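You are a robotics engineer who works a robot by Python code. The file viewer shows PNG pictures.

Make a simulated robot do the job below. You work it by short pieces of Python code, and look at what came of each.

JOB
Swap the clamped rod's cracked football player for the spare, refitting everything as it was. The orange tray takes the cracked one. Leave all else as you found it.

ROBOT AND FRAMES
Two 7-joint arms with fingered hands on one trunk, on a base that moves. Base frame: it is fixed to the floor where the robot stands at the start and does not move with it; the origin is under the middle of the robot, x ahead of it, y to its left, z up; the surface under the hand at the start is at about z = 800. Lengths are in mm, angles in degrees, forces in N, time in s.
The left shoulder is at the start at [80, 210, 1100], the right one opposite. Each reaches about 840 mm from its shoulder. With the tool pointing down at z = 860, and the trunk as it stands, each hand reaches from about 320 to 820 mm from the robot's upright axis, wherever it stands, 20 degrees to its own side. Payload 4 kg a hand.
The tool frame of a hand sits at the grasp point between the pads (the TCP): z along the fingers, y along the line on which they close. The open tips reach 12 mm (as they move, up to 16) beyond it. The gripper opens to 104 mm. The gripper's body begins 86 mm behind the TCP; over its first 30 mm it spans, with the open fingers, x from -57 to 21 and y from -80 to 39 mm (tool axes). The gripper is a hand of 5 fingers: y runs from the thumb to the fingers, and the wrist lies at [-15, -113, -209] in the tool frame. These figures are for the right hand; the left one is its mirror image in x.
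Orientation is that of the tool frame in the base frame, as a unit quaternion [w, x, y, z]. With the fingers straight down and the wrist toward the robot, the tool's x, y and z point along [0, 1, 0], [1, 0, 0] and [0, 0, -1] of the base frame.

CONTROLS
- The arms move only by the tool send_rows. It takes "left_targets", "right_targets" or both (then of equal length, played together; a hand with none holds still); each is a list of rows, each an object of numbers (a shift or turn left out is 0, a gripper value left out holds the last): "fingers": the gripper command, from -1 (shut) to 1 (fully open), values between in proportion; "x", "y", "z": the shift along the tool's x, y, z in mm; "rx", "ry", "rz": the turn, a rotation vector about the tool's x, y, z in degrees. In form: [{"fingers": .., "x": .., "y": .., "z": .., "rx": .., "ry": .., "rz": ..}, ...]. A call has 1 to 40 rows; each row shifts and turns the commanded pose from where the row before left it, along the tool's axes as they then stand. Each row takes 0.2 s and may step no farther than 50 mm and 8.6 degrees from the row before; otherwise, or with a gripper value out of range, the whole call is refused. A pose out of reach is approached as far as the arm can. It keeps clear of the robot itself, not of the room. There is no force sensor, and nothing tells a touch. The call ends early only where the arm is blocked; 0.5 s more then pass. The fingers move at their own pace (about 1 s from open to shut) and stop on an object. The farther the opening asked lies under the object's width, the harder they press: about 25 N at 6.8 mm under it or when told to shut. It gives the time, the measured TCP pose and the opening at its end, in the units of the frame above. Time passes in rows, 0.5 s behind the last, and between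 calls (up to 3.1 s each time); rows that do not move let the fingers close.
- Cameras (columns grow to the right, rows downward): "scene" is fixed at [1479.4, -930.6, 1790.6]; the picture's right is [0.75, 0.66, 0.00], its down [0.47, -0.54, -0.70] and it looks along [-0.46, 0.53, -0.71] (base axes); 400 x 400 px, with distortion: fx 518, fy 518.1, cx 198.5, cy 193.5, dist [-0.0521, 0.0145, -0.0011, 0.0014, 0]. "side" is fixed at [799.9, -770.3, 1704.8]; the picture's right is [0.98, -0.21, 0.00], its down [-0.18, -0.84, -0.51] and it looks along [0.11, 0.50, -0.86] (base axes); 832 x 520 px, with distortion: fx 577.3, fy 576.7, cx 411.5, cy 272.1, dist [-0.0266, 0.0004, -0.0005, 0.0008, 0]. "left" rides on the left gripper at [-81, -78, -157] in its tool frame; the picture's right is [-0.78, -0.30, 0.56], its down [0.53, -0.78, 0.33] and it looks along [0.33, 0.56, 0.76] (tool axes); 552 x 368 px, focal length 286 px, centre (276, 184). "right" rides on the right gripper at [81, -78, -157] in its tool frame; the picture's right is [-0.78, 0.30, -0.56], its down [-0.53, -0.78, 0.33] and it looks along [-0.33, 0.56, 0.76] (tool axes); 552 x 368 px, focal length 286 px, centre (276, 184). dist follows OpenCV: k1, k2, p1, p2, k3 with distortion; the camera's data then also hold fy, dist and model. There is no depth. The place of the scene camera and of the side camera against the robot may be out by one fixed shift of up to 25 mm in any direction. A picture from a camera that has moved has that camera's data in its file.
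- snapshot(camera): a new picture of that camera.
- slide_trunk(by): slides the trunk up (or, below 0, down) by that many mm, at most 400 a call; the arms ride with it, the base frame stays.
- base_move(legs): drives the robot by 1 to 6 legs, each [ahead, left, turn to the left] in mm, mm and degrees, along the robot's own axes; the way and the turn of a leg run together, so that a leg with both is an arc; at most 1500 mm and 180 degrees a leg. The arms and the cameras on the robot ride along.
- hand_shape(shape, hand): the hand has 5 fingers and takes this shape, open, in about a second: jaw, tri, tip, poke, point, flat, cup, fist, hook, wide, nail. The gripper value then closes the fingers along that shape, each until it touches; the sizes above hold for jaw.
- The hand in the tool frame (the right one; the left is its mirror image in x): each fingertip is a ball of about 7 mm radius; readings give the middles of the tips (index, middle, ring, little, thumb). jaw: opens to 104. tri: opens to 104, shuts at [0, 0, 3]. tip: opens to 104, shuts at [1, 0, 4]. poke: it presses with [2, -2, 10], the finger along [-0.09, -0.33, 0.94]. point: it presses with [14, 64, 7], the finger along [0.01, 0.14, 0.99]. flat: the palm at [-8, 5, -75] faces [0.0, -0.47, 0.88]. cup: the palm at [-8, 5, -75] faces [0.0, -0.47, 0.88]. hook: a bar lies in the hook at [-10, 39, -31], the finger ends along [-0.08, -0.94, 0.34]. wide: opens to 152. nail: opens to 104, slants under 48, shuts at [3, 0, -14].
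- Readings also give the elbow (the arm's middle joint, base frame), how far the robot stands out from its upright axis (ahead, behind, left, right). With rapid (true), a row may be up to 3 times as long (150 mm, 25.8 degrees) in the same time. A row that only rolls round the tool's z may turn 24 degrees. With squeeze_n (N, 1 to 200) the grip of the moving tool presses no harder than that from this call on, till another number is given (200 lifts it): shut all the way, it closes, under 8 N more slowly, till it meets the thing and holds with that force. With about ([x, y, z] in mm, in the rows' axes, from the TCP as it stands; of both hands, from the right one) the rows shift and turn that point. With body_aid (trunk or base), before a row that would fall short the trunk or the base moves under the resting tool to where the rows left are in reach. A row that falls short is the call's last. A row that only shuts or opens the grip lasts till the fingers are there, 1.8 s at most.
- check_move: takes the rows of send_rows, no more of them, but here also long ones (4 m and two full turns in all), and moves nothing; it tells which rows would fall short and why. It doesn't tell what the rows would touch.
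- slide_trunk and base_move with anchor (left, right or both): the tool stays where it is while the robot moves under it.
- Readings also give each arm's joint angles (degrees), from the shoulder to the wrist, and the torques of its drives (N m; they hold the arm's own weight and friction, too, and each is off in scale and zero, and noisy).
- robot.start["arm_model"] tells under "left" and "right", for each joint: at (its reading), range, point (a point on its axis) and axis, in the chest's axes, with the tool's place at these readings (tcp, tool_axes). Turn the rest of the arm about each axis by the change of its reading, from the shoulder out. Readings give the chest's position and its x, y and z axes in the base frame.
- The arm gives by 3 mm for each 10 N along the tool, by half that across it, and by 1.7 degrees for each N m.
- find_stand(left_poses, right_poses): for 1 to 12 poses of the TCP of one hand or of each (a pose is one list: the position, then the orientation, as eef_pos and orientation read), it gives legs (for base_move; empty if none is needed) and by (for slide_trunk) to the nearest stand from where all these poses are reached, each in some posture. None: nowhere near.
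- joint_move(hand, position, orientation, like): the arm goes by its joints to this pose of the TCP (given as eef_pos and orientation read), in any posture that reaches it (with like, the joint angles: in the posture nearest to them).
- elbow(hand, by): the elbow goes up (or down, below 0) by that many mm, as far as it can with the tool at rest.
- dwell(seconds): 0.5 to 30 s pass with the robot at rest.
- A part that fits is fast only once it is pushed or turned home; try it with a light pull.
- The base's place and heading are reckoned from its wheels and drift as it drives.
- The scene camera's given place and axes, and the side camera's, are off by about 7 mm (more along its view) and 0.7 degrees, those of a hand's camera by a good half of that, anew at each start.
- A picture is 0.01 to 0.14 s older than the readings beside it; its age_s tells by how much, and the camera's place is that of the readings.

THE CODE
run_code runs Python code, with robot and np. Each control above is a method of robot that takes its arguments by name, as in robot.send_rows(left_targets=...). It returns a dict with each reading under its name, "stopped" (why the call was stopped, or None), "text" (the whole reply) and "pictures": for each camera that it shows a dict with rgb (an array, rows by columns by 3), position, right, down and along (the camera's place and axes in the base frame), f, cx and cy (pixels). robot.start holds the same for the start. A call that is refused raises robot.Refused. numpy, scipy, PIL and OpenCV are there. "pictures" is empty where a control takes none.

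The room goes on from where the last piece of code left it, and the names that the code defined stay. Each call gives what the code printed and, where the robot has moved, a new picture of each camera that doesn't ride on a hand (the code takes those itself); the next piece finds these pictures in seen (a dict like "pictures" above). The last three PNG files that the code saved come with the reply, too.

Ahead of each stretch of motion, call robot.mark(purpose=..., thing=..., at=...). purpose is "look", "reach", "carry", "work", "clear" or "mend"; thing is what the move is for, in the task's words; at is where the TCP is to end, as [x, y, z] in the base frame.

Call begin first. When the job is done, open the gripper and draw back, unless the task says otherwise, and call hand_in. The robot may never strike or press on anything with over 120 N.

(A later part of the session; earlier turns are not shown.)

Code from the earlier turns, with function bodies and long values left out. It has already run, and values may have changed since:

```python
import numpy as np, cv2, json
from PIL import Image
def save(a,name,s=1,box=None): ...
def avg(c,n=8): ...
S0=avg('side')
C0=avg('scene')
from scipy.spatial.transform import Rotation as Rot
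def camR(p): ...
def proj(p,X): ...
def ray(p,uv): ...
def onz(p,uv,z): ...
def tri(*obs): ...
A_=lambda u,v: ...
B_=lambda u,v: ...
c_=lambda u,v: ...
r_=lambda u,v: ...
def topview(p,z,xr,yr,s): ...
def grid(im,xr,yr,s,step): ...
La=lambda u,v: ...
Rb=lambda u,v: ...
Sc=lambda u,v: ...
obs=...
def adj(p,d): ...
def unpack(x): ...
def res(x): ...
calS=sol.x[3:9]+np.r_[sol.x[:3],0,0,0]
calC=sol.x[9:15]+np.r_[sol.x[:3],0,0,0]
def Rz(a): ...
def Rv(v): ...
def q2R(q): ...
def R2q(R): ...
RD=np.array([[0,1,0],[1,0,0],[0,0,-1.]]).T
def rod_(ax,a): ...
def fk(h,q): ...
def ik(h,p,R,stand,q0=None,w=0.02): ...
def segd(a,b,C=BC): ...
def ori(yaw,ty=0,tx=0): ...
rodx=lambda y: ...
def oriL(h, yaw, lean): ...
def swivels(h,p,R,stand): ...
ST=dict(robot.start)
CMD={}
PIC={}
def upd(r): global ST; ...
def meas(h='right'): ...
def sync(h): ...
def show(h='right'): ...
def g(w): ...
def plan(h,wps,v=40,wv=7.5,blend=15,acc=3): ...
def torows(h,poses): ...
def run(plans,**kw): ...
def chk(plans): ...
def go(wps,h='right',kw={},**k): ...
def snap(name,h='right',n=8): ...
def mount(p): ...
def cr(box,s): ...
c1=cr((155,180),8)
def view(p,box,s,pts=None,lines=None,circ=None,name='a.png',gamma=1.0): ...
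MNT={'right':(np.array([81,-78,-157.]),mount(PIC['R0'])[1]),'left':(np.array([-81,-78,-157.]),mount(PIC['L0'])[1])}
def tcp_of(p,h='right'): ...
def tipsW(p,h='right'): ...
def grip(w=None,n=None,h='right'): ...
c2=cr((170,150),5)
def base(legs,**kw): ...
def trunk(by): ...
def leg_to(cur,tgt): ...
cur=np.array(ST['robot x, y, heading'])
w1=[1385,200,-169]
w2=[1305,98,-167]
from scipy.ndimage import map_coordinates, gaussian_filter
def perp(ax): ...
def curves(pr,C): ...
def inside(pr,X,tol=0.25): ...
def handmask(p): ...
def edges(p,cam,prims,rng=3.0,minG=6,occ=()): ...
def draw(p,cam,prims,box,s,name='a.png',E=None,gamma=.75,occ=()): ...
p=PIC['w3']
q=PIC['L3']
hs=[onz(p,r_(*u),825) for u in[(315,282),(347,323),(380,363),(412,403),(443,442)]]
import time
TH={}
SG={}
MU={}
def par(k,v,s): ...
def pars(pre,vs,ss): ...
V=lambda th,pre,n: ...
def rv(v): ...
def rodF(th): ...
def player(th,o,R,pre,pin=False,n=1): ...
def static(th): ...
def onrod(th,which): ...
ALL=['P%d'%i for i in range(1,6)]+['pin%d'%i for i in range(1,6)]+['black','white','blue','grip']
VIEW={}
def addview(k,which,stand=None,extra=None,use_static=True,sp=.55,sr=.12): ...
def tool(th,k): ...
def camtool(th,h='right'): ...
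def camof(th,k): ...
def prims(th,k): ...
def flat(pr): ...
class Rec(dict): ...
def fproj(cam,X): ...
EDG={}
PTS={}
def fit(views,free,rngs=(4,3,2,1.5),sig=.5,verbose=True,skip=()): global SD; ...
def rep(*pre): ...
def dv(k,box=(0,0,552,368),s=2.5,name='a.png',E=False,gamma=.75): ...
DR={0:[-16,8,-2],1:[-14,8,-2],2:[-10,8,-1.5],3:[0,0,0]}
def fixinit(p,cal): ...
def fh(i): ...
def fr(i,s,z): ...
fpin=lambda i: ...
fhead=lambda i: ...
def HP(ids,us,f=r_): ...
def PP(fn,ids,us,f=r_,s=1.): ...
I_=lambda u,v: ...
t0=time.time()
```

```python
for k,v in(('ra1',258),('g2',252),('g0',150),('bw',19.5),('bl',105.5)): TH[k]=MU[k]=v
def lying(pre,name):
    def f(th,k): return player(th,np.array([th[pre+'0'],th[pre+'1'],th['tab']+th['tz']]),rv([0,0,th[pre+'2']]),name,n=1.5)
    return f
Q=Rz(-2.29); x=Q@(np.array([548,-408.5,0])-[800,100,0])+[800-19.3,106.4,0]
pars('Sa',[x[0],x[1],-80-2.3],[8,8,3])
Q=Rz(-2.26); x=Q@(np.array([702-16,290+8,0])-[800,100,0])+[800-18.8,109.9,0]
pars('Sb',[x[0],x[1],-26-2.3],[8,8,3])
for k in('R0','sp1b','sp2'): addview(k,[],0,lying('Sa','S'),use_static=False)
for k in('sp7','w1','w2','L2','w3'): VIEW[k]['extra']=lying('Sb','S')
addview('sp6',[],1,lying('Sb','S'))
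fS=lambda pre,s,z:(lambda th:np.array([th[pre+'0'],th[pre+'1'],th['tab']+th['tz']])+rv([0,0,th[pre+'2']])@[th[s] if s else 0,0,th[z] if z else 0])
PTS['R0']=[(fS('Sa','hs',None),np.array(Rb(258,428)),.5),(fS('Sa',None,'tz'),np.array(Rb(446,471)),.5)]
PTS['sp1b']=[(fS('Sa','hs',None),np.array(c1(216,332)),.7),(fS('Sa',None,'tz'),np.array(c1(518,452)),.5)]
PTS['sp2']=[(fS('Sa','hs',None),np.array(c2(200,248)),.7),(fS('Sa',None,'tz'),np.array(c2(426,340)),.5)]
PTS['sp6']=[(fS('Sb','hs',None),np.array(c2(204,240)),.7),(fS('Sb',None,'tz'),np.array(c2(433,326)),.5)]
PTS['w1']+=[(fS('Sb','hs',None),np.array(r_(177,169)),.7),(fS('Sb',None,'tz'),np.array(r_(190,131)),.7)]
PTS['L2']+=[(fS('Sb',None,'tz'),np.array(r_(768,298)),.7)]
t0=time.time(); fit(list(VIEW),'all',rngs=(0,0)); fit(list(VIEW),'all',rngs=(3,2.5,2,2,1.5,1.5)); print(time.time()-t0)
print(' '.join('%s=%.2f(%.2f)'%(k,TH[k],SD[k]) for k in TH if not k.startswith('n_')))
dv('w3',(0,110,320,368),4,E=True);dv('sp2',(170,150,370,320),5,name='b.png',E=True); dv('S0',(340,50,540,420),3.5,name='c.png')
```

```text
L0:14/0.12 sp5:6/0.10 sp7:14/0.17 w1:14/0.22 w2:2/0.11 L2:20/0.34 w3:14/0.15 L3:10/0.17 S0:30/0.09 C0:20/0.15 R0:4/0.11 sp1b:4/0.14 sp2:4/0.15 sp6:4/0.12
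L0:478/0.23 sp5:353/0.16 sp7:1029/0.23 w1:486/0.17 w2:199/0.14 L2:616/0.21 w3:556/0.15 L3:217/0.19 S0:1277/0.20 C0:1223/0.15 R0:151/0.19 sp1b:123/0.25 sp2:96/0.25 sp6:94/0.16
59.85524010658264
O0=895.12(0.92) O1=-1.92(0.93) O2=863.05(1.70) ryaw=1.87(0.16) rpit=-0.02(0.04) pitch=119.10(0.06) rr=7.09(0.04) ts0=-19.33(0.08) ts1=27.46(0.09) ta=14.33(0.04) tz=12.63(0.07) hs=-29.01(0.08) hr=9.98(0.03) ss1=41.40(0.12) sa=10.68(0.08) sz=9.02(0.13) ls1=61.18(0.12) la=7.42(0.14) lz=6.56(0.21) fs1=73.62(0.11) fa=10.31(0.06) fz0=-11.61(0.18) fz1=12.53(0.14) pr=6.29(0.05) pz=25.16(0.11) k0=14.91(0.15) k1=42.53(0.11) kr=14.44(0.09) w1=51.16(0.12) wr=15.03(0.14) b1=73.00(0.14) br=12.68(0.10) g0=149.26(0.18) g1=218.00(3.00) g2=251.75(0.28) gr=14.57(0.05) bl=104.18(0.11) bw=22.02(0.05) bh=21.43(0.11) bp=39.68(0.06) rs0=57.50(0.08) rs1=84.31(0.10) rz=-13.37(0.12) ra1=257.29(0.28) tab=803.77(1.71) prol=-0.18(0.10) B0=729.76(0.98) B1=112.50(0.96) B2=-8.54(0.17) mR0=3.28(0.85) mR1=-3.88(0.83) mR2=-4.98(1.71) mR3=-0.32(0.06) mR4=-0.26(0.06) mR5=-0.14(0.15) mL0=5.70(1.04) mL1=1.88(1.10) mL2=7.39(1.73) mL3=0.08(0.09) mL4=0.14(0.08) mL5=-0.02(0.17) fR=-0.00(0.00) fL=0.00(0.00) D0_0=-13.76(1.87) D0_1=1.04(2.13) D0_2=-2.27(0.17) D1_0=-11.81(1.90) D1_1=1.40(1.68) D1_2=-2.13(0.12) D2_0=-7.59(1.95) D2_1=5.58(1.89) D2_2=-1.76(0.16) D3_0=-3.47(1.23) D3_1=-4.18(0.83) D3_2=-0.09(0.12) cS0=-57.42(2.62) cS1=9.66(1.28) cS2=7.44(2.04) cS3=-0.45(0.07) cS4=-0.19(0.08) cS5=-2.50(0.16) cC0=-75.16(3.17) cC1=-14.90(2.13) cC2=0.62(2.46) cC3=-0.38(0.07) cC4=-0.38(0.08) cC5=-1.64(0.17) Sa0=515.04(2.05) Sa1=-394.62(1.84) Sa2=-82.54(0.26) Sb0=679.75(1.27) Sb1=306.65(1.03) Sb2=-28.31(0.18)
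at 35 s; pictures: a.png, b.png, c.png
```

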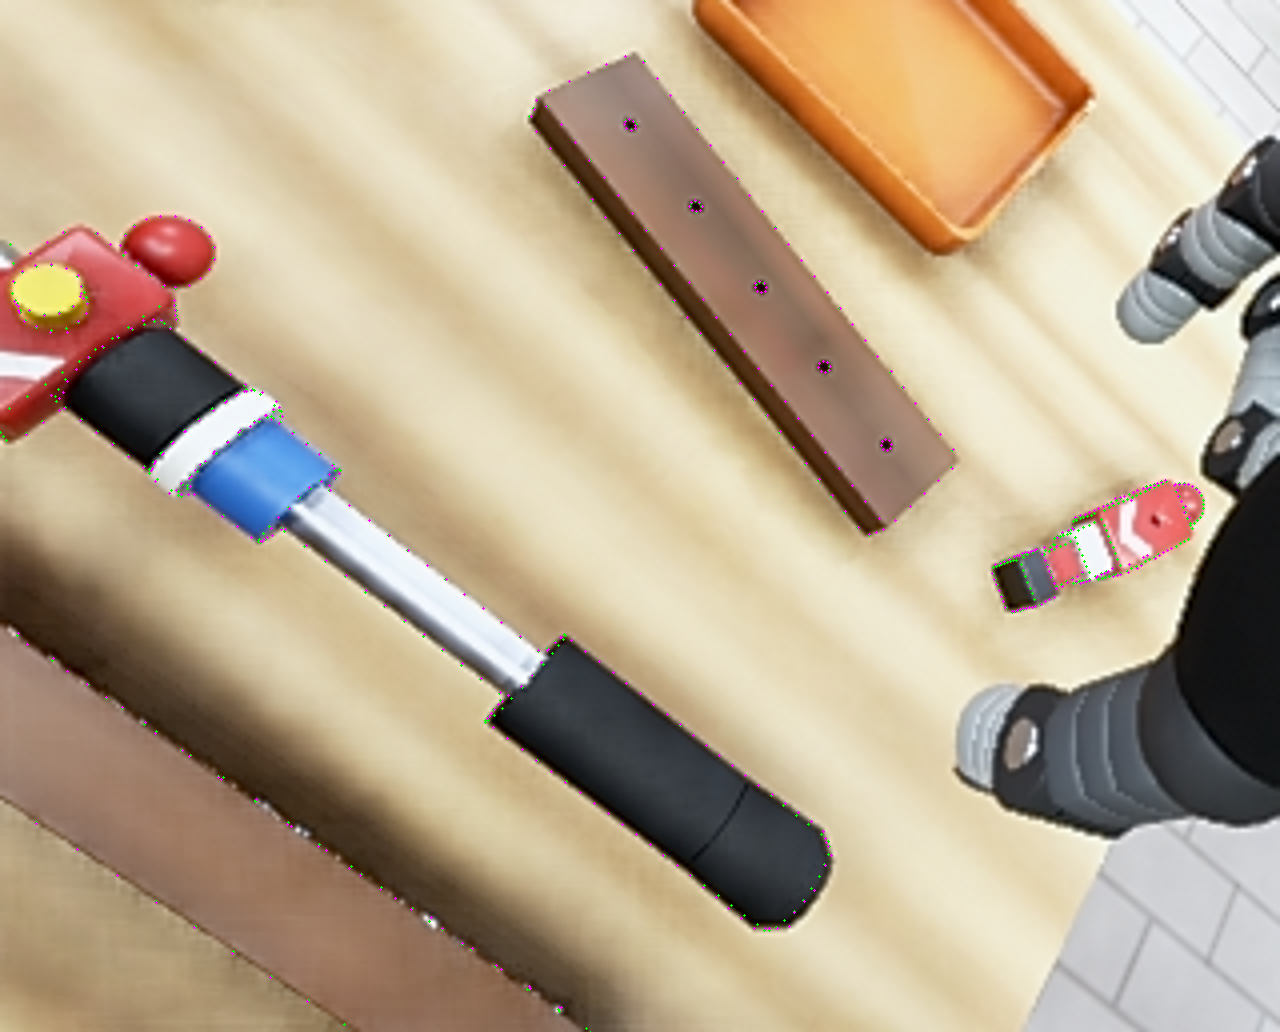

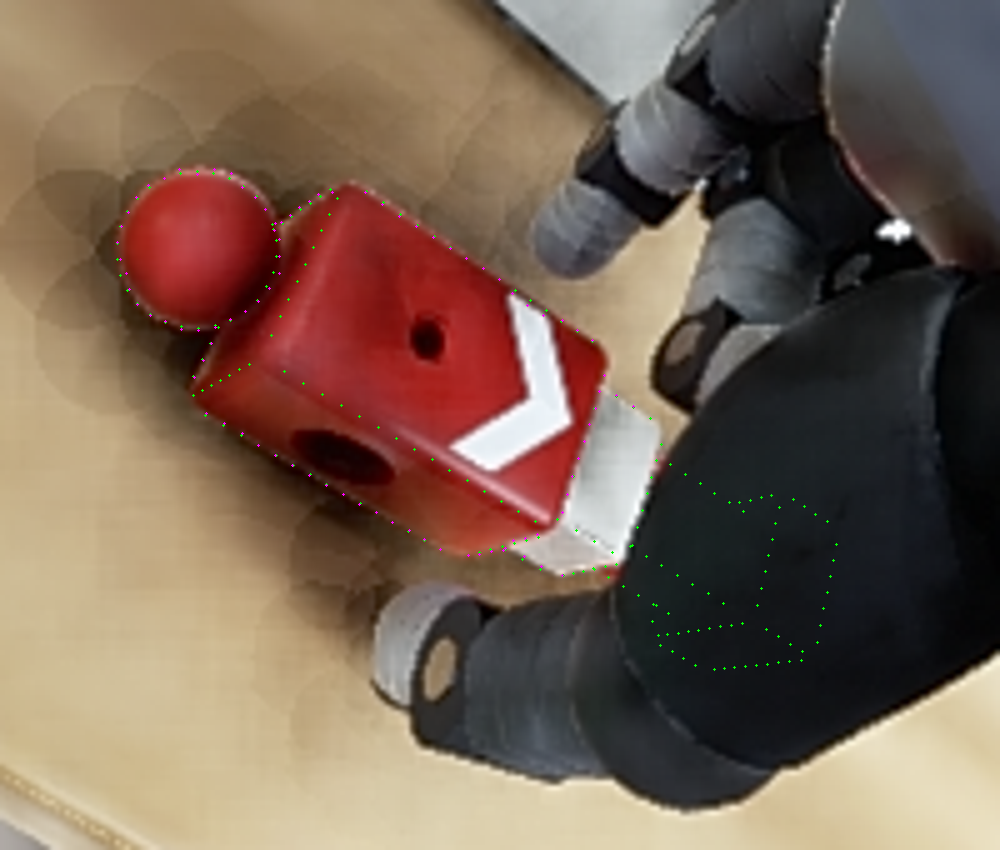

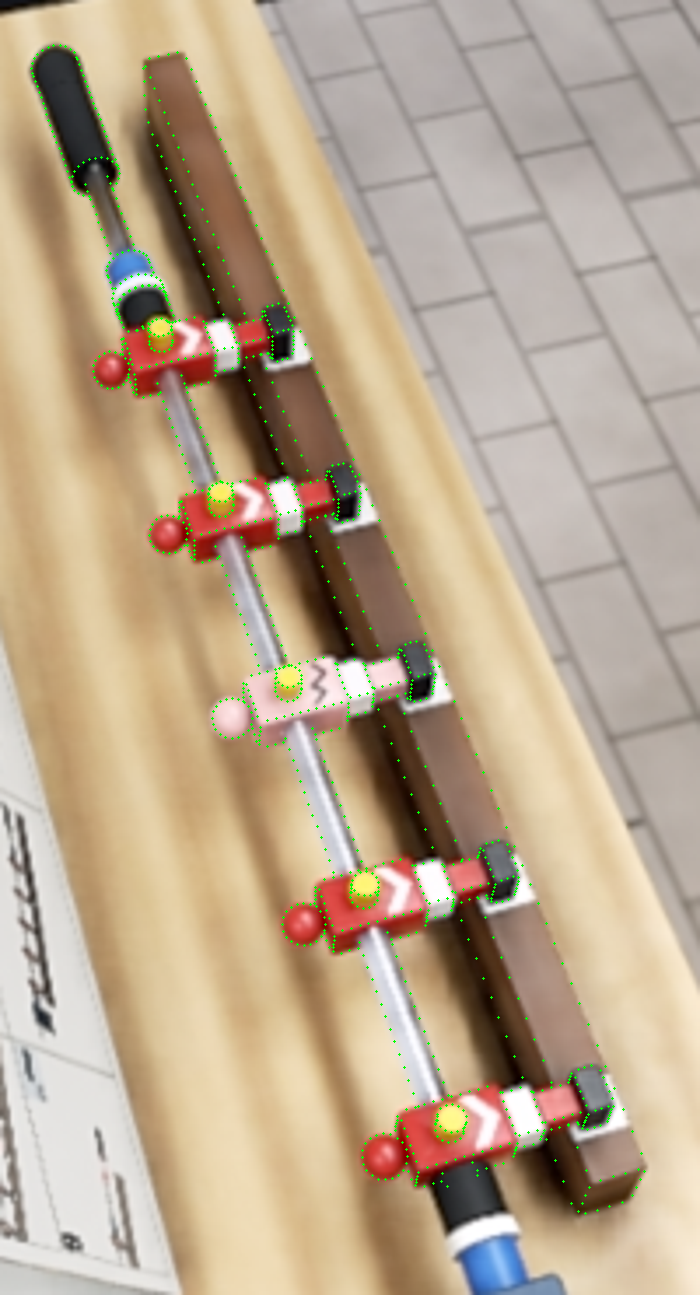

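```python
MU['bp']=40;SG['bp']=.02;MU['pitch']=120;SG['pitch']=.08; SG['tab']=2;MU['tab']=801
def ftip(k,i): return lambda th:tool(th,k)[0]+tool(th,k)[1]@np.array([0.2,PIC[k]['w']/2+7,3.7])
PTS['sp1b'].append((ftip('sp1b',0),np.array(cr((220,150),6)(393,257)),1.2)); PTS['sp2'].append((ftip('sp2',0),np.array(c2(572,237)),1.2))
fit(list(VIEW),'all',rngs=(2,1.5,1.5))
rep('O*','ryaw','rpit','pitch','B*','bh','bp','tab','mR*','mL*','rr','gr','g0','g2')
def RP(s,a,z=0):
    O,R=rodF(TH); return O+R@np.array([s,a,z],float)
def RO(rel=0,lean=0): return oriL('right',180+TH['ryaw']+rel,lean)
hd=ST['robot x, y, heading']; RB=Rz(hd[2]); Lp=np.array([hd[0],hd[1],0])+RB@[380,460,1020]
LR=Rz(hd[2]+15)@RD@Rv([-20,0,0]); print(Lp,LR[:,2])
pr=plan('right',[(RP(0,195,65),RO(),56)],v=40); plf=plan('left',[(Lp,LR)],v=45)
chk({'left':plf}); chk({'right':pr})
print(ik('left',Lp,LR,(hd[0],hd[1],hd[2],1250),ST['left_joint angles']))
```

```text
L0:479/0.24 sp5:354/0.16 sp7:1035/0.22 w1:489/0.17 w2:200/0.13 L2:615/0.21 w3:558/0.16 L3:217/0.19 S0:1273/0.20 C0:1216/0.15 R0:151/0.17 sp1b:125/0.25 sp2:98/0.24 sp6:95/0.17
O0=895.90(0.85) O1=-1.65(0.80) O2=860.93(1.02) ryaw=1.81(0.16) rpit=-0.03(0.04) pitch=119.75(0.06) rr=7.12(0.04) g0=150.04(0.17) g2=253.75(0.27) gr=14.62(0.05) bh=21.53(0.11) bp=39.99(0.02) tab=801.33(1.02) B0=729.84(0.88) B1=113.50(0.79) B2=-8.59(0.16) mR0=2.70(0.72) mR1=-5.18(0.67) mR2=-3.88(1.02) mR3=-0.33(0.06) mR4=-0.26(0.06) mR5=-0.08(0.14) mL0=5.39(0.96) mL1=1.50(1.05) mL2=7.41(1.13) mL3=0.11(0.09) mL4=0.17(0.08) mL5=0.04(0.16)
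[1042.6 -443.3 1020. ] [-0.3 -0.2 -0.9]
check: every row is in reach
left fingertips at the last pose, as now bent (base frame): [[993.0, -465.0, 1038.0], [1000.0, -480.0, 1037.0], [1008.0, -495.0, 1041.0], [1023.0, -504.0, 1058.0], [1092.0, -418.0, 999.0]]
check: every row is in reach
right fingertips at the last pose, as now bent (base frame): [[849.0, 193.0, 921.0], [895.0, 204.0, 972.0], [897.0, 220.0, 980.0], [898.0, 231.0, 987.0], [934.0, 196.0, 922.0]]
(array([ 12.2,  21.4,  54.6, 120.8,  26.8, -95.7, -43.7]), np.float64(0.022599212621524936), array([[1279.9, -131.3, 1320. ],
       [1279.7, -131.3, 1250. ],
       [1249.9, -145.3, 1166.3],
       [1183. , -159. ,  966.7],
       [1195.4, -218.5, 1043.6],
       [1206.6, -371.8, 1177.8],
       [1154.9, -399.7, 1139.7]]))
at 35 s; pictures: scene, side
```

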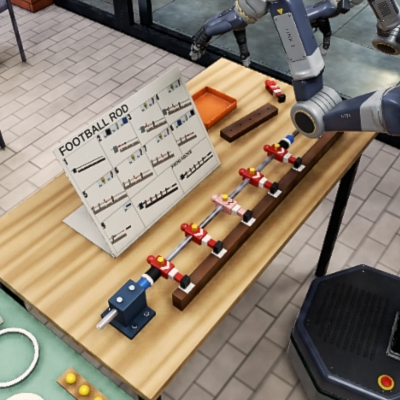

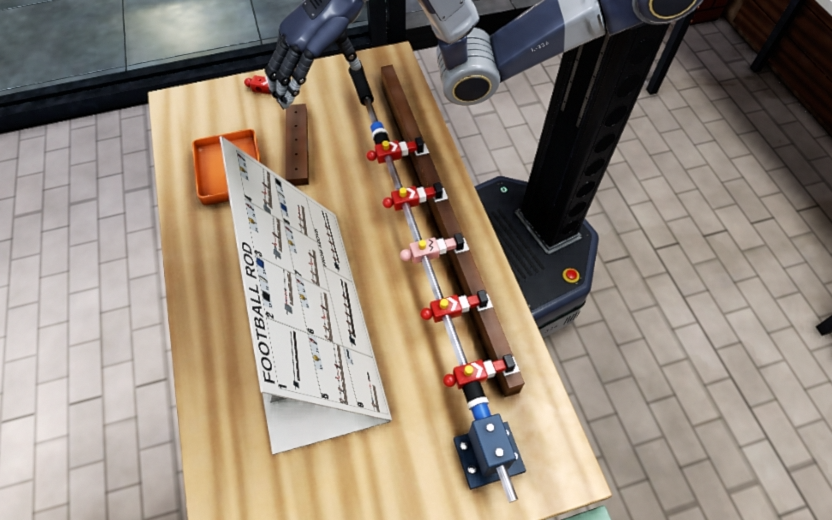

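```python
robot.mark(purpose='reach',thing='grip at the free end of the rod',at=RP(0,195,4).tolist())
upd(robot.hand_shape(shape='tri',hand='right'))
pr=plan('right',[(RP(0,195,60),RO(),56)],v=25); plf=plan('left',[(Lp,LR)],v=45)
run({'right':pr,'left':plf}); show(); show('left')
p=snap('g1'); q=snap('L4','left'); q['hand']='left'
addview('g1',ALL,None,lying('Sb','S'))
dv('g1'); save(q['rgb'],'b.png',2)
```

```text
t 39.2 right pos [891.  193.8 919.3] err [ 1.3  0.5 -1.5] rot err [-0.08, -0.24, 0.46] w 56.1
   q [81.5, 38.7, -111.1, 128.9, 6.7, -87.9, 55.2] elbow [1124.0, 467.6, 1020.4] chest [1304.1, 94.7, 1249.9]
   tips [[7.6, 36.6, 3.8], [-8.8, 35.0, 4.3], [-25.1, -7.5, -54.8], [-35.8, -8.5, -61.8], [0.0, -36.0, 3.9]] tq [-0.22, 4.8, 2.13, 4.76, -0.62, 0.55, 0.22]
t 39.2 left pos [1044.3 -443.1 1021.6] err [1.6 0.2 1.6] rot err [-0.33, -0.16, 0.2] w 103.5
   q [18.0, 20.4, 49.5, 120.8, 28.8, -95.9, -42.5] elbow [1188.4, -164.1, 963.5] chest [1304.1, 94.7, 1249.9]
   tips [[-5.9, 58.0, 3.3], [11.5, 59.8, 4.5], [28.0, 59.7, -0.4], [43.0, 56.7, -18.7], [0.0, -59.3, 1.8]] tq [0.12, 7.97, -0.48, 5.15, 0.8, 0.86, 0.04]
at 39 s; pictures: scene, side, a.png, b.png
```

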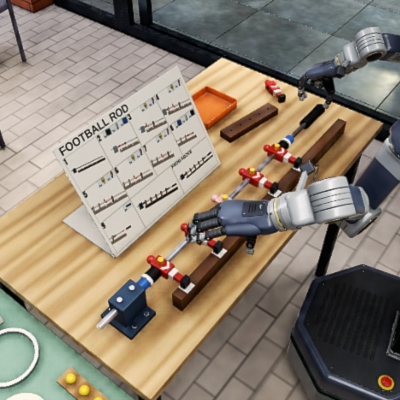

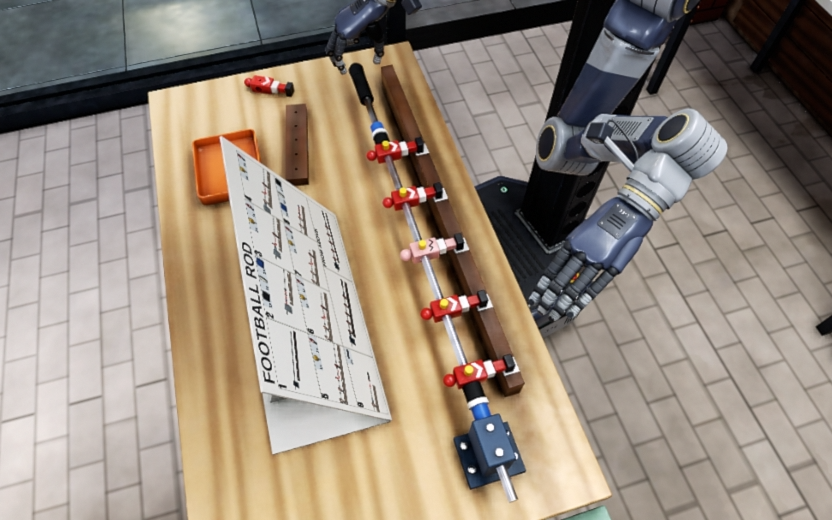

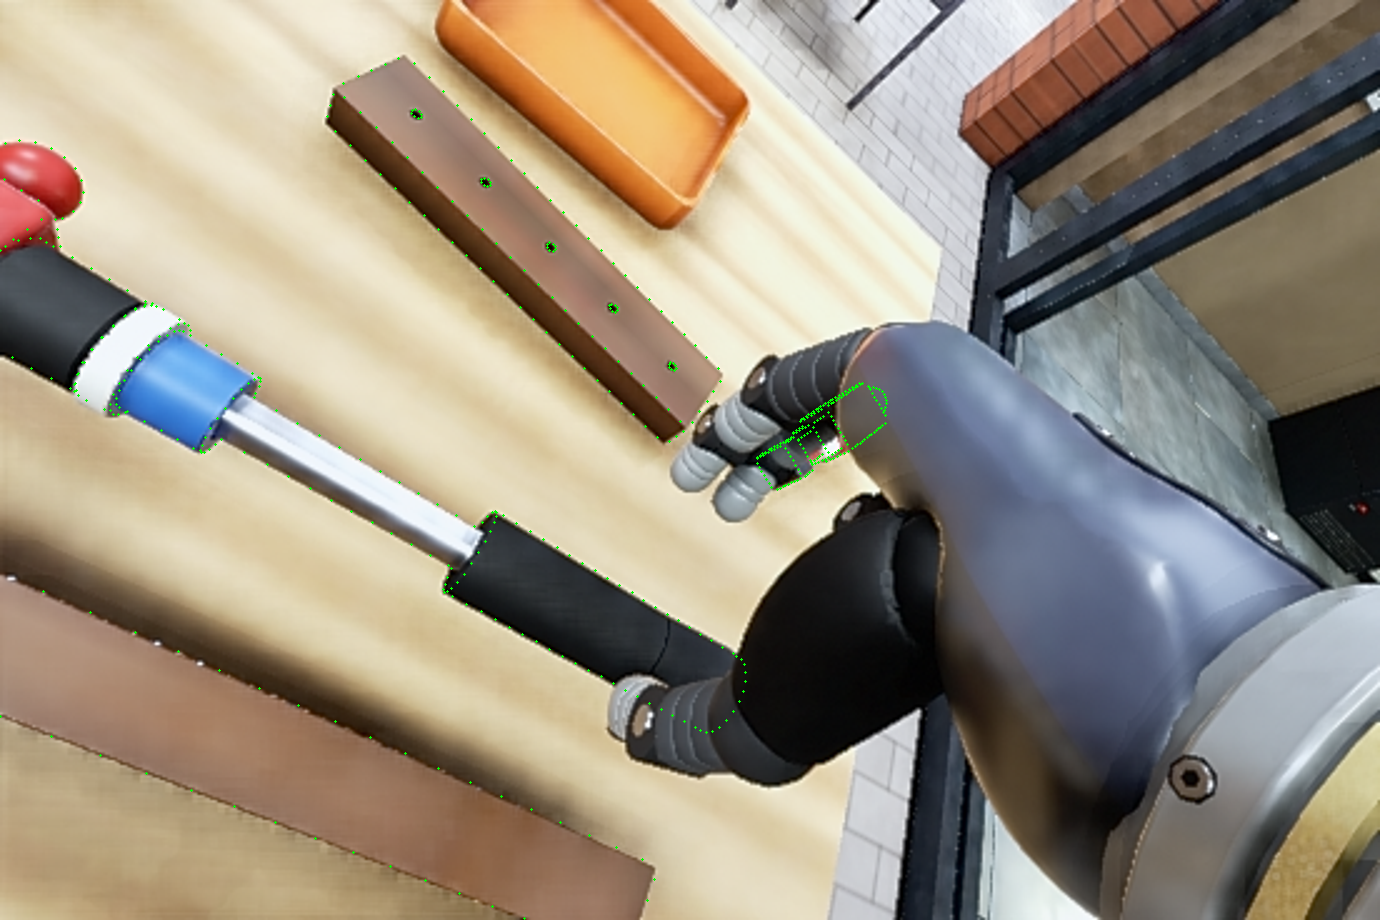

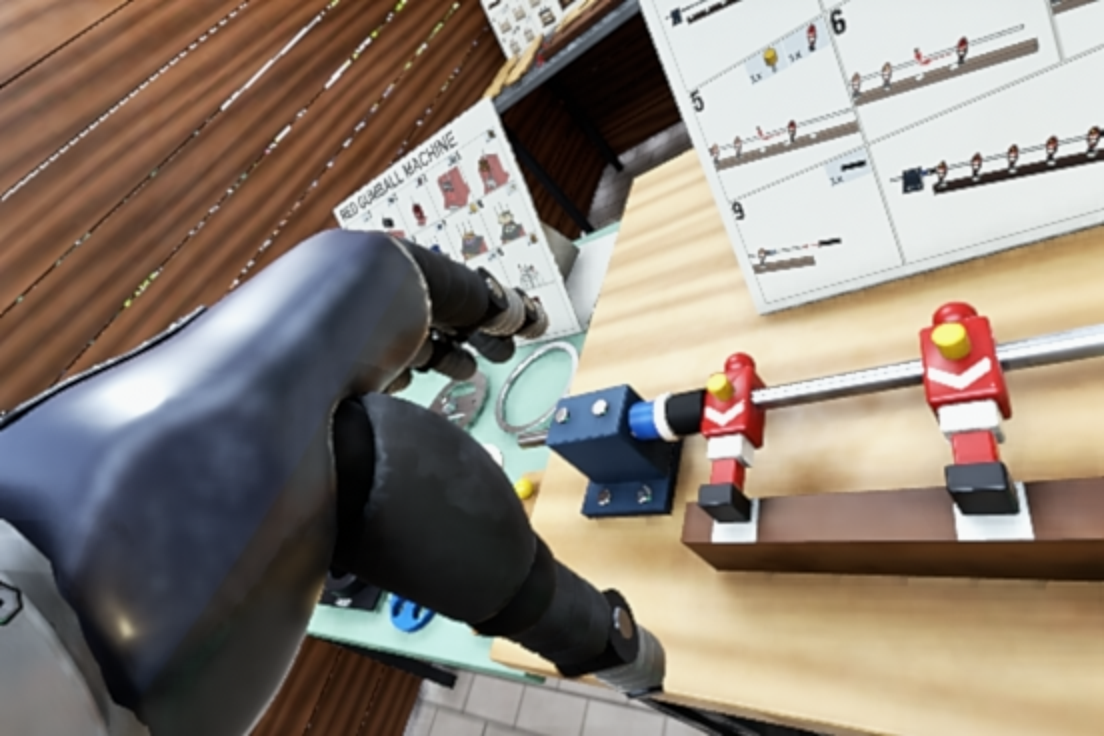

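```python
PRIOR=None
def fit(views,free,rngs=(4,3,2,1.5),sig=.5,verbose=True,skip=(),commit=0,useprior=True):
    global SD,PRIOR
    own=lambda k:(not k.startswith('n_')) or any(k.startswith('n_'+v+'_') for v in views)
    free=[k for k in TH if own(k) and (free=='all' or any(k==f or (f.endswith('*') and k.startswith(f[:-1])) for f in free))]
    ix={k:i for i,k in enumerate(free)}
    for rng in rngs:
        H0=np.diag([1/SG[k]**2 for k in free]); b=np.array([(MU[k]-TH[k])/SG[k]**2 for k in free]); st=[]
        Hp=np.zeros_like(H0); bp=np.zeros(len(free))
        if PRIOR and useprior:
            ks,HH,bb,x0=PRIOR; gq=bb-HH@(np.array([TH[k] for k in ks])-x0); m=[i for i,k in enumerate(ks) if k in ix]; j=[ix[ks[i]] for i in m]
            Hp[np.ix_(j,j)]=HH[np.ix_(m,m)]; bp[j]=gq[m]
        Hd=np.zeros_like(H0); bd=np.zeros(len(free))
        for k in views:
            p=PIC[k]; rc=Rec(TH); cam=camof(rc,k); rp=Rec(TH); P_=prims(rp,k); C=cam['position']; sk=tuple(skip)+tuple(VIEW[k].get('skip',()))
            E=edges(p,cam,{a:b_ for a,b_ in P_.items() if a not in sk},max(rng,1.2),occ=[P_[a] for a in sk if a in P_]) if rng>0 else {}; EDG[k]=E
            cv=lambda PP,nm:curves(PP[nm],C)[0][E[nm][0]]
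            ptsf=PTS.get(k,[])
            if not E and not ptsf: continue
            Xs={nm:cv(P_,nm) for nm in E}; px=lambda th:[np.repeat(f(th)[None],2,0) for f,_,_ in ptsf]
            X=np.vstack(list(Xs.values())+px(rp)); U=np.vstack([E[n][1] for n in E]+[np.array([u,u]) for _,u,_ in ptsf]); N=np.vstack([E[n][2] for n in E]+[np.eye(2)]*len(ptsf)); w=np.concatenate([E[n][3]/sig for n in E]+[[1/s,1/s] for _,_,s in ptsf])
            r=((fproj(cam,X)-U)*N).sum(1); J=np.zeros((len(r),len(free))); FL={nm:flat(P_[nm]) for nm in E}
            for a in (rc.used|rp.used)&set(ix):
                th=dict(TH); e=SG[a]*.01; th[a]+=e; c2=camof(th,k) if a in rc.used else cam; X2=X
                if a in rp.used:
                    P2=prims(th,k); X2=np.vstack([Xs[nm] if np.array_equal(flat(P2[nm]),FL[nm]) else cv(P2,nm) for nm in E]+px(th))
                J[:,ix[a]]=(((fproj(c2,X2)-U)*N).sum(1)-r)/e
            cth=max(.45,rng*.35) if rng>0 else 30; w2=w**2/(1+(r/cth)**2)
            if ptsf: w2[-2*len(ptsf):]=w[-2*len(ptsf):]**2/(1+(r[-2*len(ptsf):]/max(cth,3))**2)
            Hd+=J.T@(J*w2[:,None]); bd-=J.T@(r*w2); st.append('%s:%d/%.2f'%(k,len(r),np.median(np.abs(r))))
        H=H0+Hp+Hd; d=np.linalg.solve(H,b+bp+bd); x0=np.array([TH[k] for k in free])
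        for k in free: TH[k]+=d[ix[k]]
    if verbose: print(' '.join(st))
    sd=np.sqrt(np.diag(np.linalg.inv(H))); SD={k:sd[ix[k]] for k in free}
    if commit:   # keep what these views tell, with their own pose noise summed out
        loc=np.array([k.startswith('n_') or k.startswith('h_') for k in free]); G=~loc
        A=Hd*commit+H0*np.outer(loc,loc); a=bd*commit+b*loc; Ai=np.linalg.inv(A[np.ix_(loc,loc)]); B=A[np.ix_(G,loc)]
        PRIOR=([k for k,g_ in zip(free,G) if g_],A[np.ix_(G,G)]-B@Ai@B.T+Hp[np.ix_(G,G)],a[G]-B@Ai@a[loc]+bp[G],x0[G])
OLD=[k for k in VIEW if k not in('g1','w3')]
fit(OLD,'all',rngs=(1.5,),commit=.25,sig=.5)
addview('L4',ALL); CUR=['w3','g1']
fit(CUR,'all',rngs=(3,2,1.5,1.5))
rep('O*','ryaw','rpit','B*','tab','mR*','rr','gr','g0','g2','k*','w*','b*','n_g1*','n_w3*')
dv('g1',(0,90,320,320),4,E=True)
```

```text
L0:480/0.24 sp5:354/0.15 sp7:1036/0.22 w1:489/0.17 w2:201/0.13 L2:616/0.21 L3:217/0.19 S0:1271/0.20 C0:1217/0.15 R0:151/0.16 sp1b:125/0.25 sp2:98/0.23 sp6:95/0.17
w3:558/0.15 g1:346/0.14
O0=895.93(0.81) O1=-1.82(0.81) O2=860.81(1.23) ryaw=1.86(0.16) rpit=-0.03(0.05) rr=7.03(0.05) k0=15.58(0.19) k1=42.99(0.12) kr=14.69(0.08) w1=51.61(0.13) wr=15.26(0.10) b1=73.75(0.15) br=12.54(0.09) g0=150.07(0.21) g2=254.85(0.38) gr=14.68(0.06) bl=104.82(0.13) bw=22.11(0.07) bh=21.59(0.15) bp=40.00(0.02) tab=801.11(1.23) B0=729.41(0.87) B1=113.36(0.84) B2=-8.54(0.17) mR0=2.82(0.82) mR1=-5.29(0.78) mR2=-4.53(1.24) mR3=-0.34(0.06) mR4=-0.26(0.07) mR5=-0.09(0.15) n_w3_0=0.09(0.41) n_w3_1=0.17(0.42) n_w3_2=0.02(0.34) n_w3_3=-0.01(0.08) n_w3_4=0.00(0.07) n_w3_5=0.04(0.08) n_g1_0=-0.19(0.41) n_g1_1=0.06(0.41) n_g1_2=0.34(0.32) n_g1_3=0.05(0.08) n_g1_4=-0.03(0.07) n_g1_5=-0.05(0.08)
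at 39 s; pictures: a.png
```

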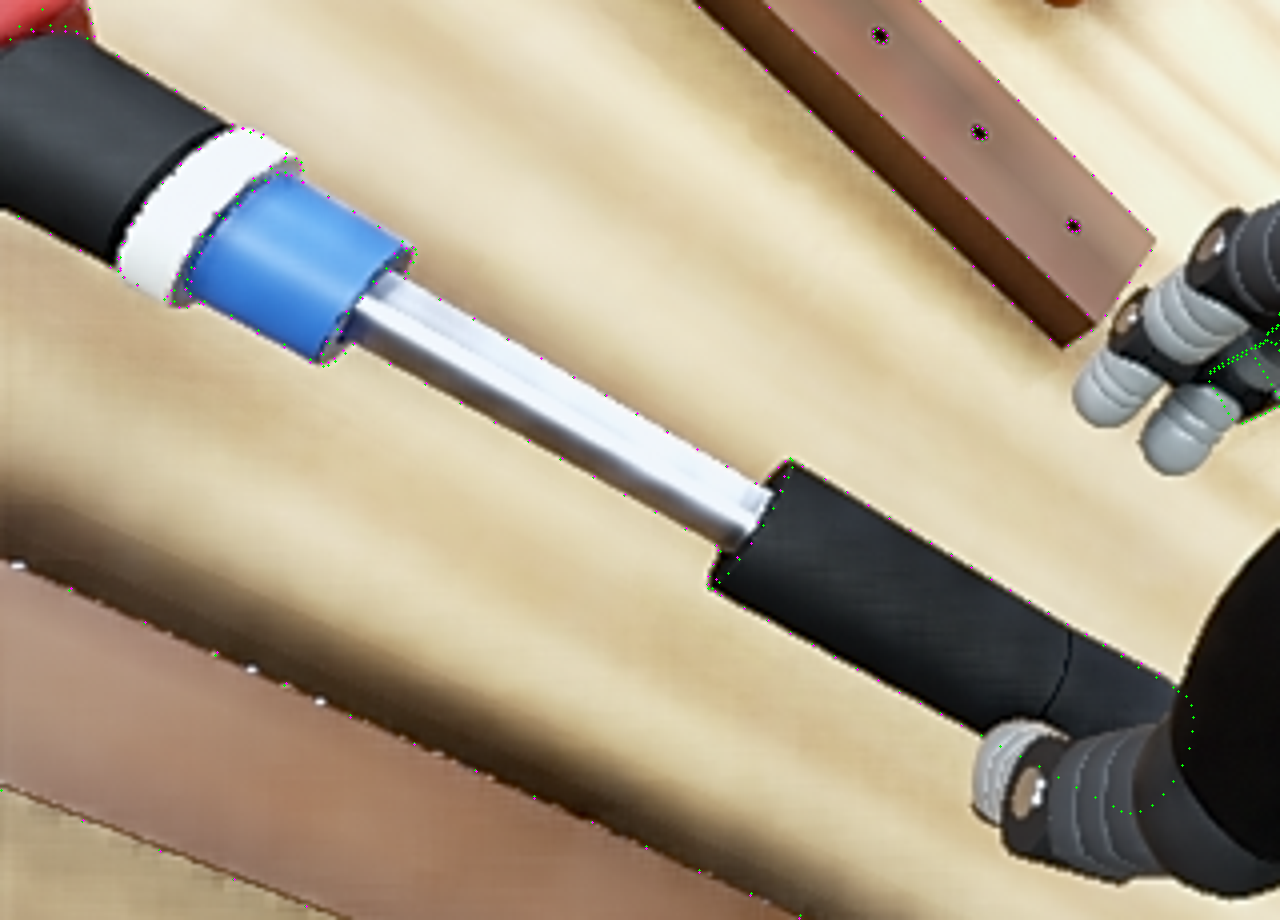

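```python
def intool(k,X):
    t,R=tool(TH,k); return R.T@(np.array(X)-t)
def inrod(X):
    O,R=rodF(TH); return R.T@(np.array(X)-O)
go([(RP(0,197,4),RO(),46)],v=25)
p=snap('g2'); addview('g2',ALL,None,lying('Sb','S')); CUR.append('g2')
fit(CUR,'all',rngs=(3,2,1.5)); rep('O*','ryaw','rpit','tab','mR*','n_g2*'); print('tcp in rod',inrod(tool(TH,'g2')[0]))
dv('g2',(100,120,380,320),4.5,E=True)
```

```text
t 40.7 right pos [890.8 196.8 863.2] err [ 1.3  1.7 -1.5] rot err [-0.08, -0.24, 0.25] w 46.2
   q [88.1, 40.0, -124.0, 121.7, 0.8, -76.1, 60.3] elbow [1143.3, 479.7, 1028.6] chest [1304.1, 94.7, 1249.9]
   tips [[9.0, 29.4, 4.2], [-9.6, 30.0, 3.4], [-25.1, -7.5, -54.8], [-36.1, -7.9, -62.2], [0.0, -31.4, 2.7]] tq [0.12, 4.52, 2.77, 5.92, -0.63, 0.54, 0.2]
w3:557/0.15 g1:344/0.12 g2:295/0.15
O0=895.91(0.77) O1=-1.94(0.76) O2=860.72(1.22) ryaw=1.83(0.16) rpit=0.02(0.04) tab=801.04(1.23) mR0=2.52(0.81) mR1=-5.24(0.77) mR2=-4.70(1.23) mR3=-0.32(0.06) mR4=-0.20(0.06) mR5=-0.11(0.15) n_g2_0=0.02(0.34) n_g2_1=-0.20(0.34) n_g2_2=0.06(0.29) n_g2_3=-0.01(0.07) n_g2_4=-0.09(0.06) n_g2_5=0.04(0.07)
tcp in rod [  0.7 198.6   2.9]
at 41 s; pictures: scene, side, a.png
```

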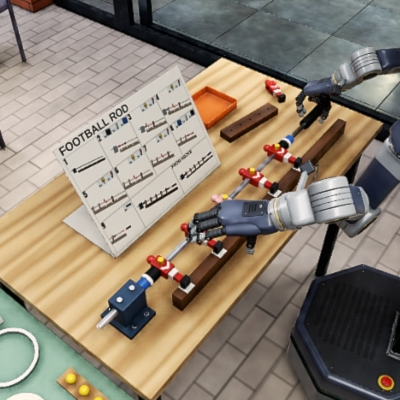

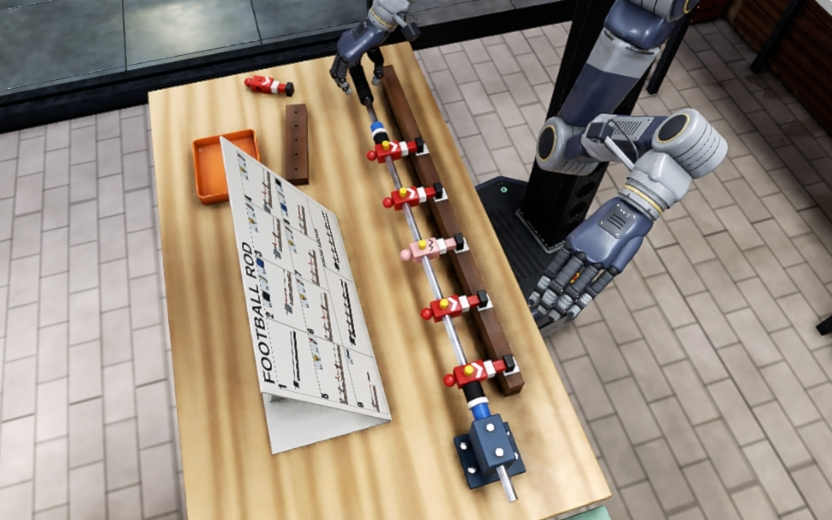

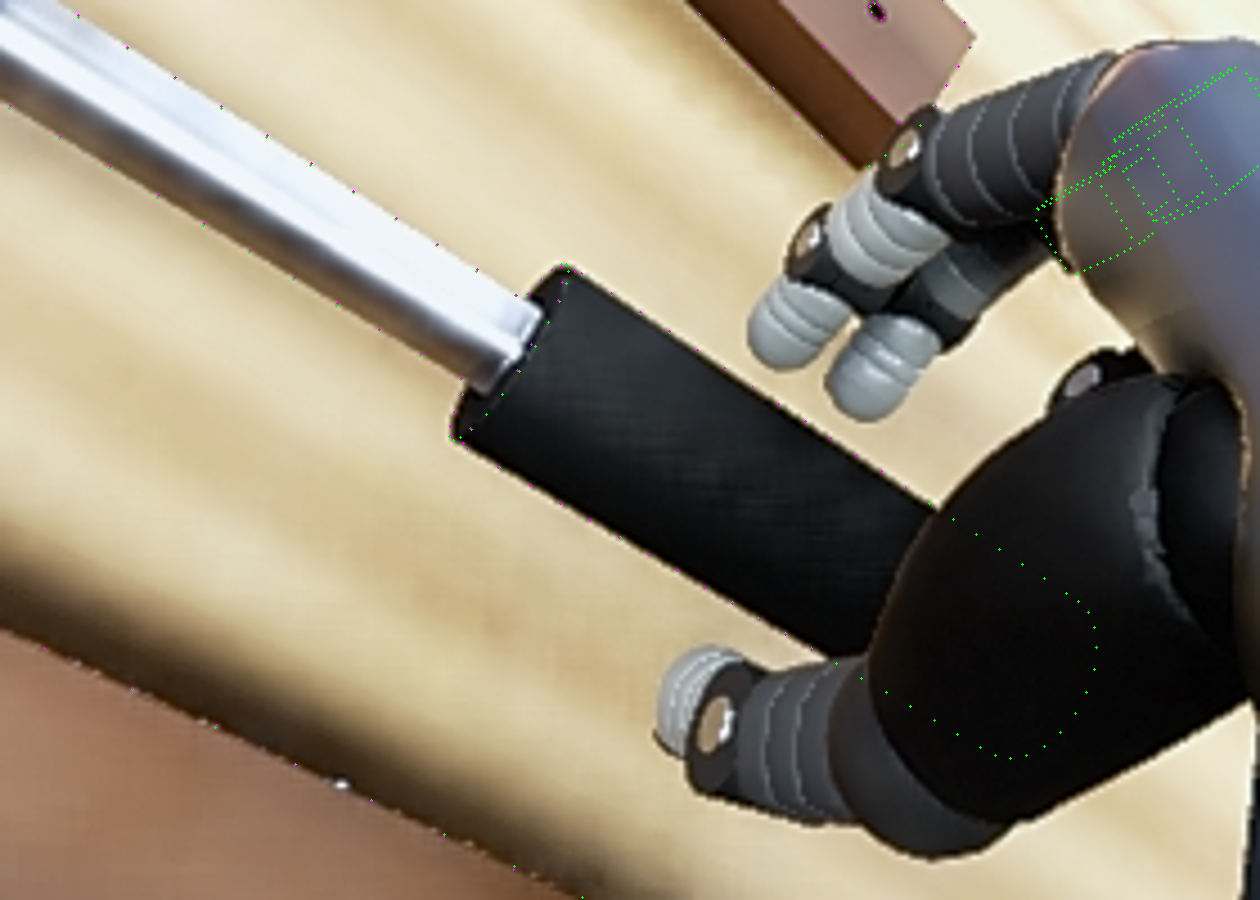

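```python
FREE=['g1','g2']
def recal(apply=True):
    A=[];b=[]
    c=np.array([880,100,860.])
    for k in FREE:
        p=PIC[k]; cp,cR=p['cmd']
        for t,R in (tcp_of(p),p['tcp']):
            d=cp-c; K=-np.array([[0,-d[2],d[1]],[d[2],0,-d[0]],[-d[1],d[0],0]])*np.pi/180
            A.append(np.c_[np.eye(3),K]/.8); b.append((t-cp)/.8)
            A.append(np.c_[np.zeros((3,3)),np.eye(3)]/.15); b.append(np.degrees(Rot.from_matrix(R@cR.T).as_rotvec())/.15)
    A=np.vstack(A);b=np.concatenate(b); x=np.linalg.lstsq(A,b,rcond=None)[0]; print('cmd offset',np.round(x,2).tolist(),'rms',np.sqrt(np.mean((A@x-b)**2)).round(2))
    if apply:
        Q=rv(x[3:]); f=lambda T:[Q@(T[0]-c)+c+x[:3],Q@T[1]]
        CMD['right']=f(CMD['right'])
        for k,p in PIC.items():
            if 'cmd' in p and p.get('hand','right')=='right' and k in VIEW and VIEW[k]['stand'] is None and k!='w3':
                p['cmd']=f(p['cmd']); t,R=tcp_of(p); ts=[t,p['tcp'][0]]; Rs=[R,p['tcp'][1]]
                if p.get('free',True): ts.append(p['cmd'][0]); Rs.append(p['cmd'][1])
                p['T']=(np.mean(ts,0),Rot.from_matrix(np.array(Rs)).mean().as_matrix())
recal()
print(inrod(CMD['right'][0]))
grip(None,25)
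p=snap('g3'); p['free']=False; addview('g3',ALL,None,None,sp=.8,sr=.2)
fit(['g3'],['n_g3*'],rngs=(3,2,1.5)); print('tcp in rod',inrod(tool(TH,'g3')[0]),inrod(tool(TH,'g2')[0]))
dv('g3',(100,120,380,320),4.5,E=True)
```

```text
cmd offset [1.63, 1.89, -1.53, 0.0, -0.21, 0.31] rms 0.69
[  1.1 199.    2.5]
t 42.4 right pos [891.2 196.7 863.4] err [ 0.6 -0.3  0.2] rot err [-0.08, -0.03, 0.1] w 21.6
   q [88.1, 40.0, -124.1, 121.7, 0.8, -76.1, 60.4] elbow [1145.9, 480.6, 1029.2] chest [1304.4, 94.7, 1249.9]
   tips [[8.0, 17.7, 4.0], [-8.6, 17.7, 4.5], [-25.4, -6.4, -59.3], [-36.5, -7.4, -65.9], [1.0, -19.9, 3.0]] tq [-0.54, 4.88, 2.63, 5.74, -1.01, 0.53, 0.29]
g3:288/0.17
tcp in rod [  1.  198.8   3. ] [  1.  199.3   2.4]
at 42 s; pictures: scene, side, a.png
```

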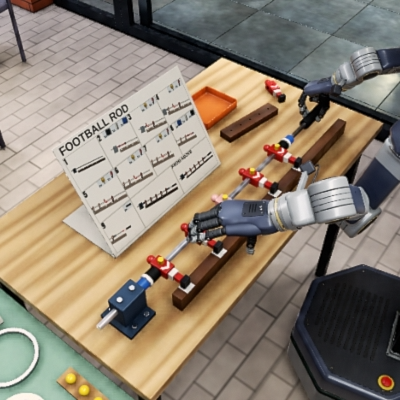

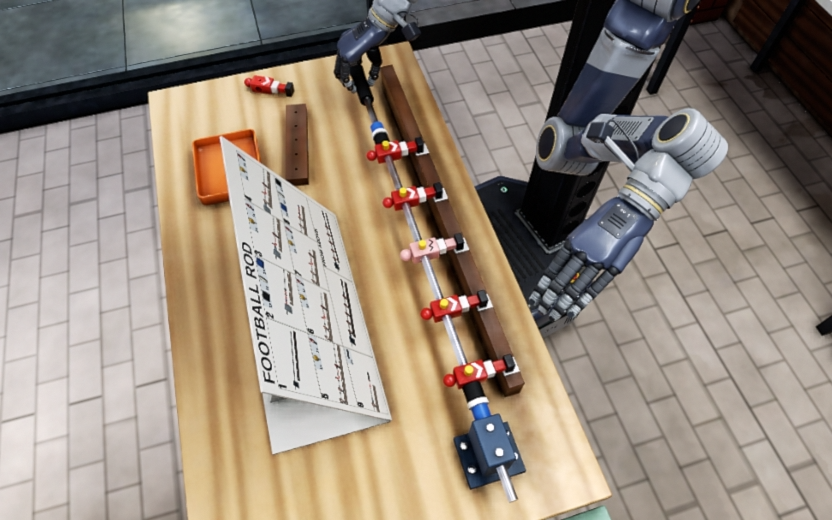

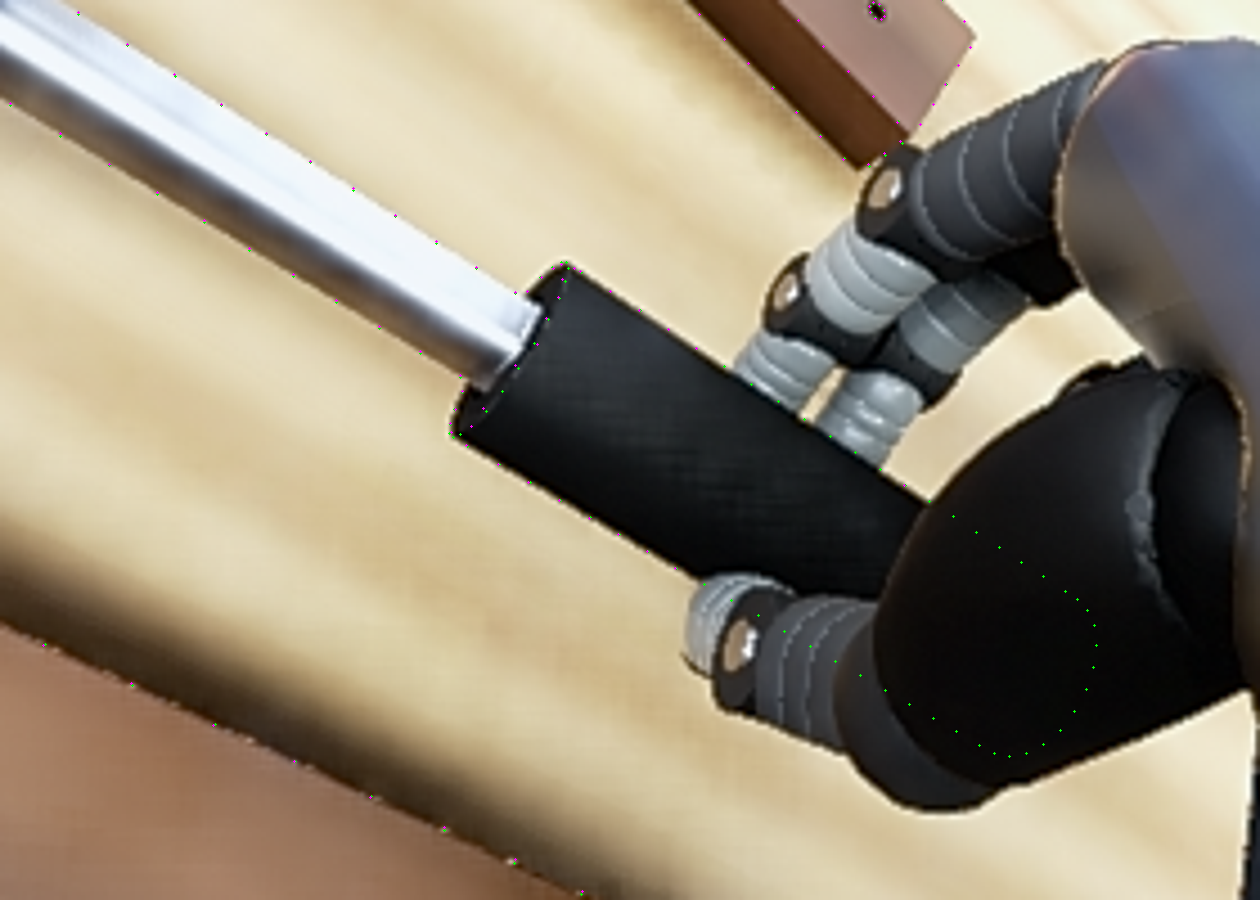

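```python
def AX(): return rodF(TH)[1][:,1]
def steps(ds,h='right',f=None,kw={}):
    p,R=CMD[h]; pl=[]
    for d in ds: p=p+np.array(d,float); pl.append((p,R,f))
    r=run({h:pl},**kw); show(h); return r
robot.mark(purpose='work',thing='grip: pull it off the rod',at=RP(0,290,3).tolist())
steps([AX()*d for d in(2,3,3,4,4,4)])
p=snap('g4'); p['free']=False
def gripat(name):
    par(name,170,20)
    def f(th,k):
        O,R=rodF(th); return {'grip':('cyl',O+R@[0,th[name],0],O+R@[0,th[name]+104,0],th['gr'],24,20)}
    return f
NOG=[a for a in ALL if a!='grip']
addview('g4',NOG,None,gripat('h_g4'),sp=.8,sr=.2)
dv('g4',(100,120,380,320),4.5)
```

```text
t 44.0 right pos [889.7 216.1 863.2] err [-0.3 -0.9 -0. ] rot err [-0.08, -0.03, 0.1] w 21.5
   q [91.8, 43.7, -125.4, 122.5, 3.0, -72.8, 59.9] elbow [1152.2, 491.7, 1042.6] chest [1304.2, 94.7, 1249.9]
   tips [[8.2, 19.0, 4.2], [-8.6, 17.7, 4.5], [-24.5, -3.6, -66.6], [-36.5, -5.6, -70.2], [1.0, -19.9, 3.0]] tq [-0.34, 4.63, 2.73, 6.04, -0.92, 0.48, 0.27]
at 44 s; pictures: scene, side, a.png
```

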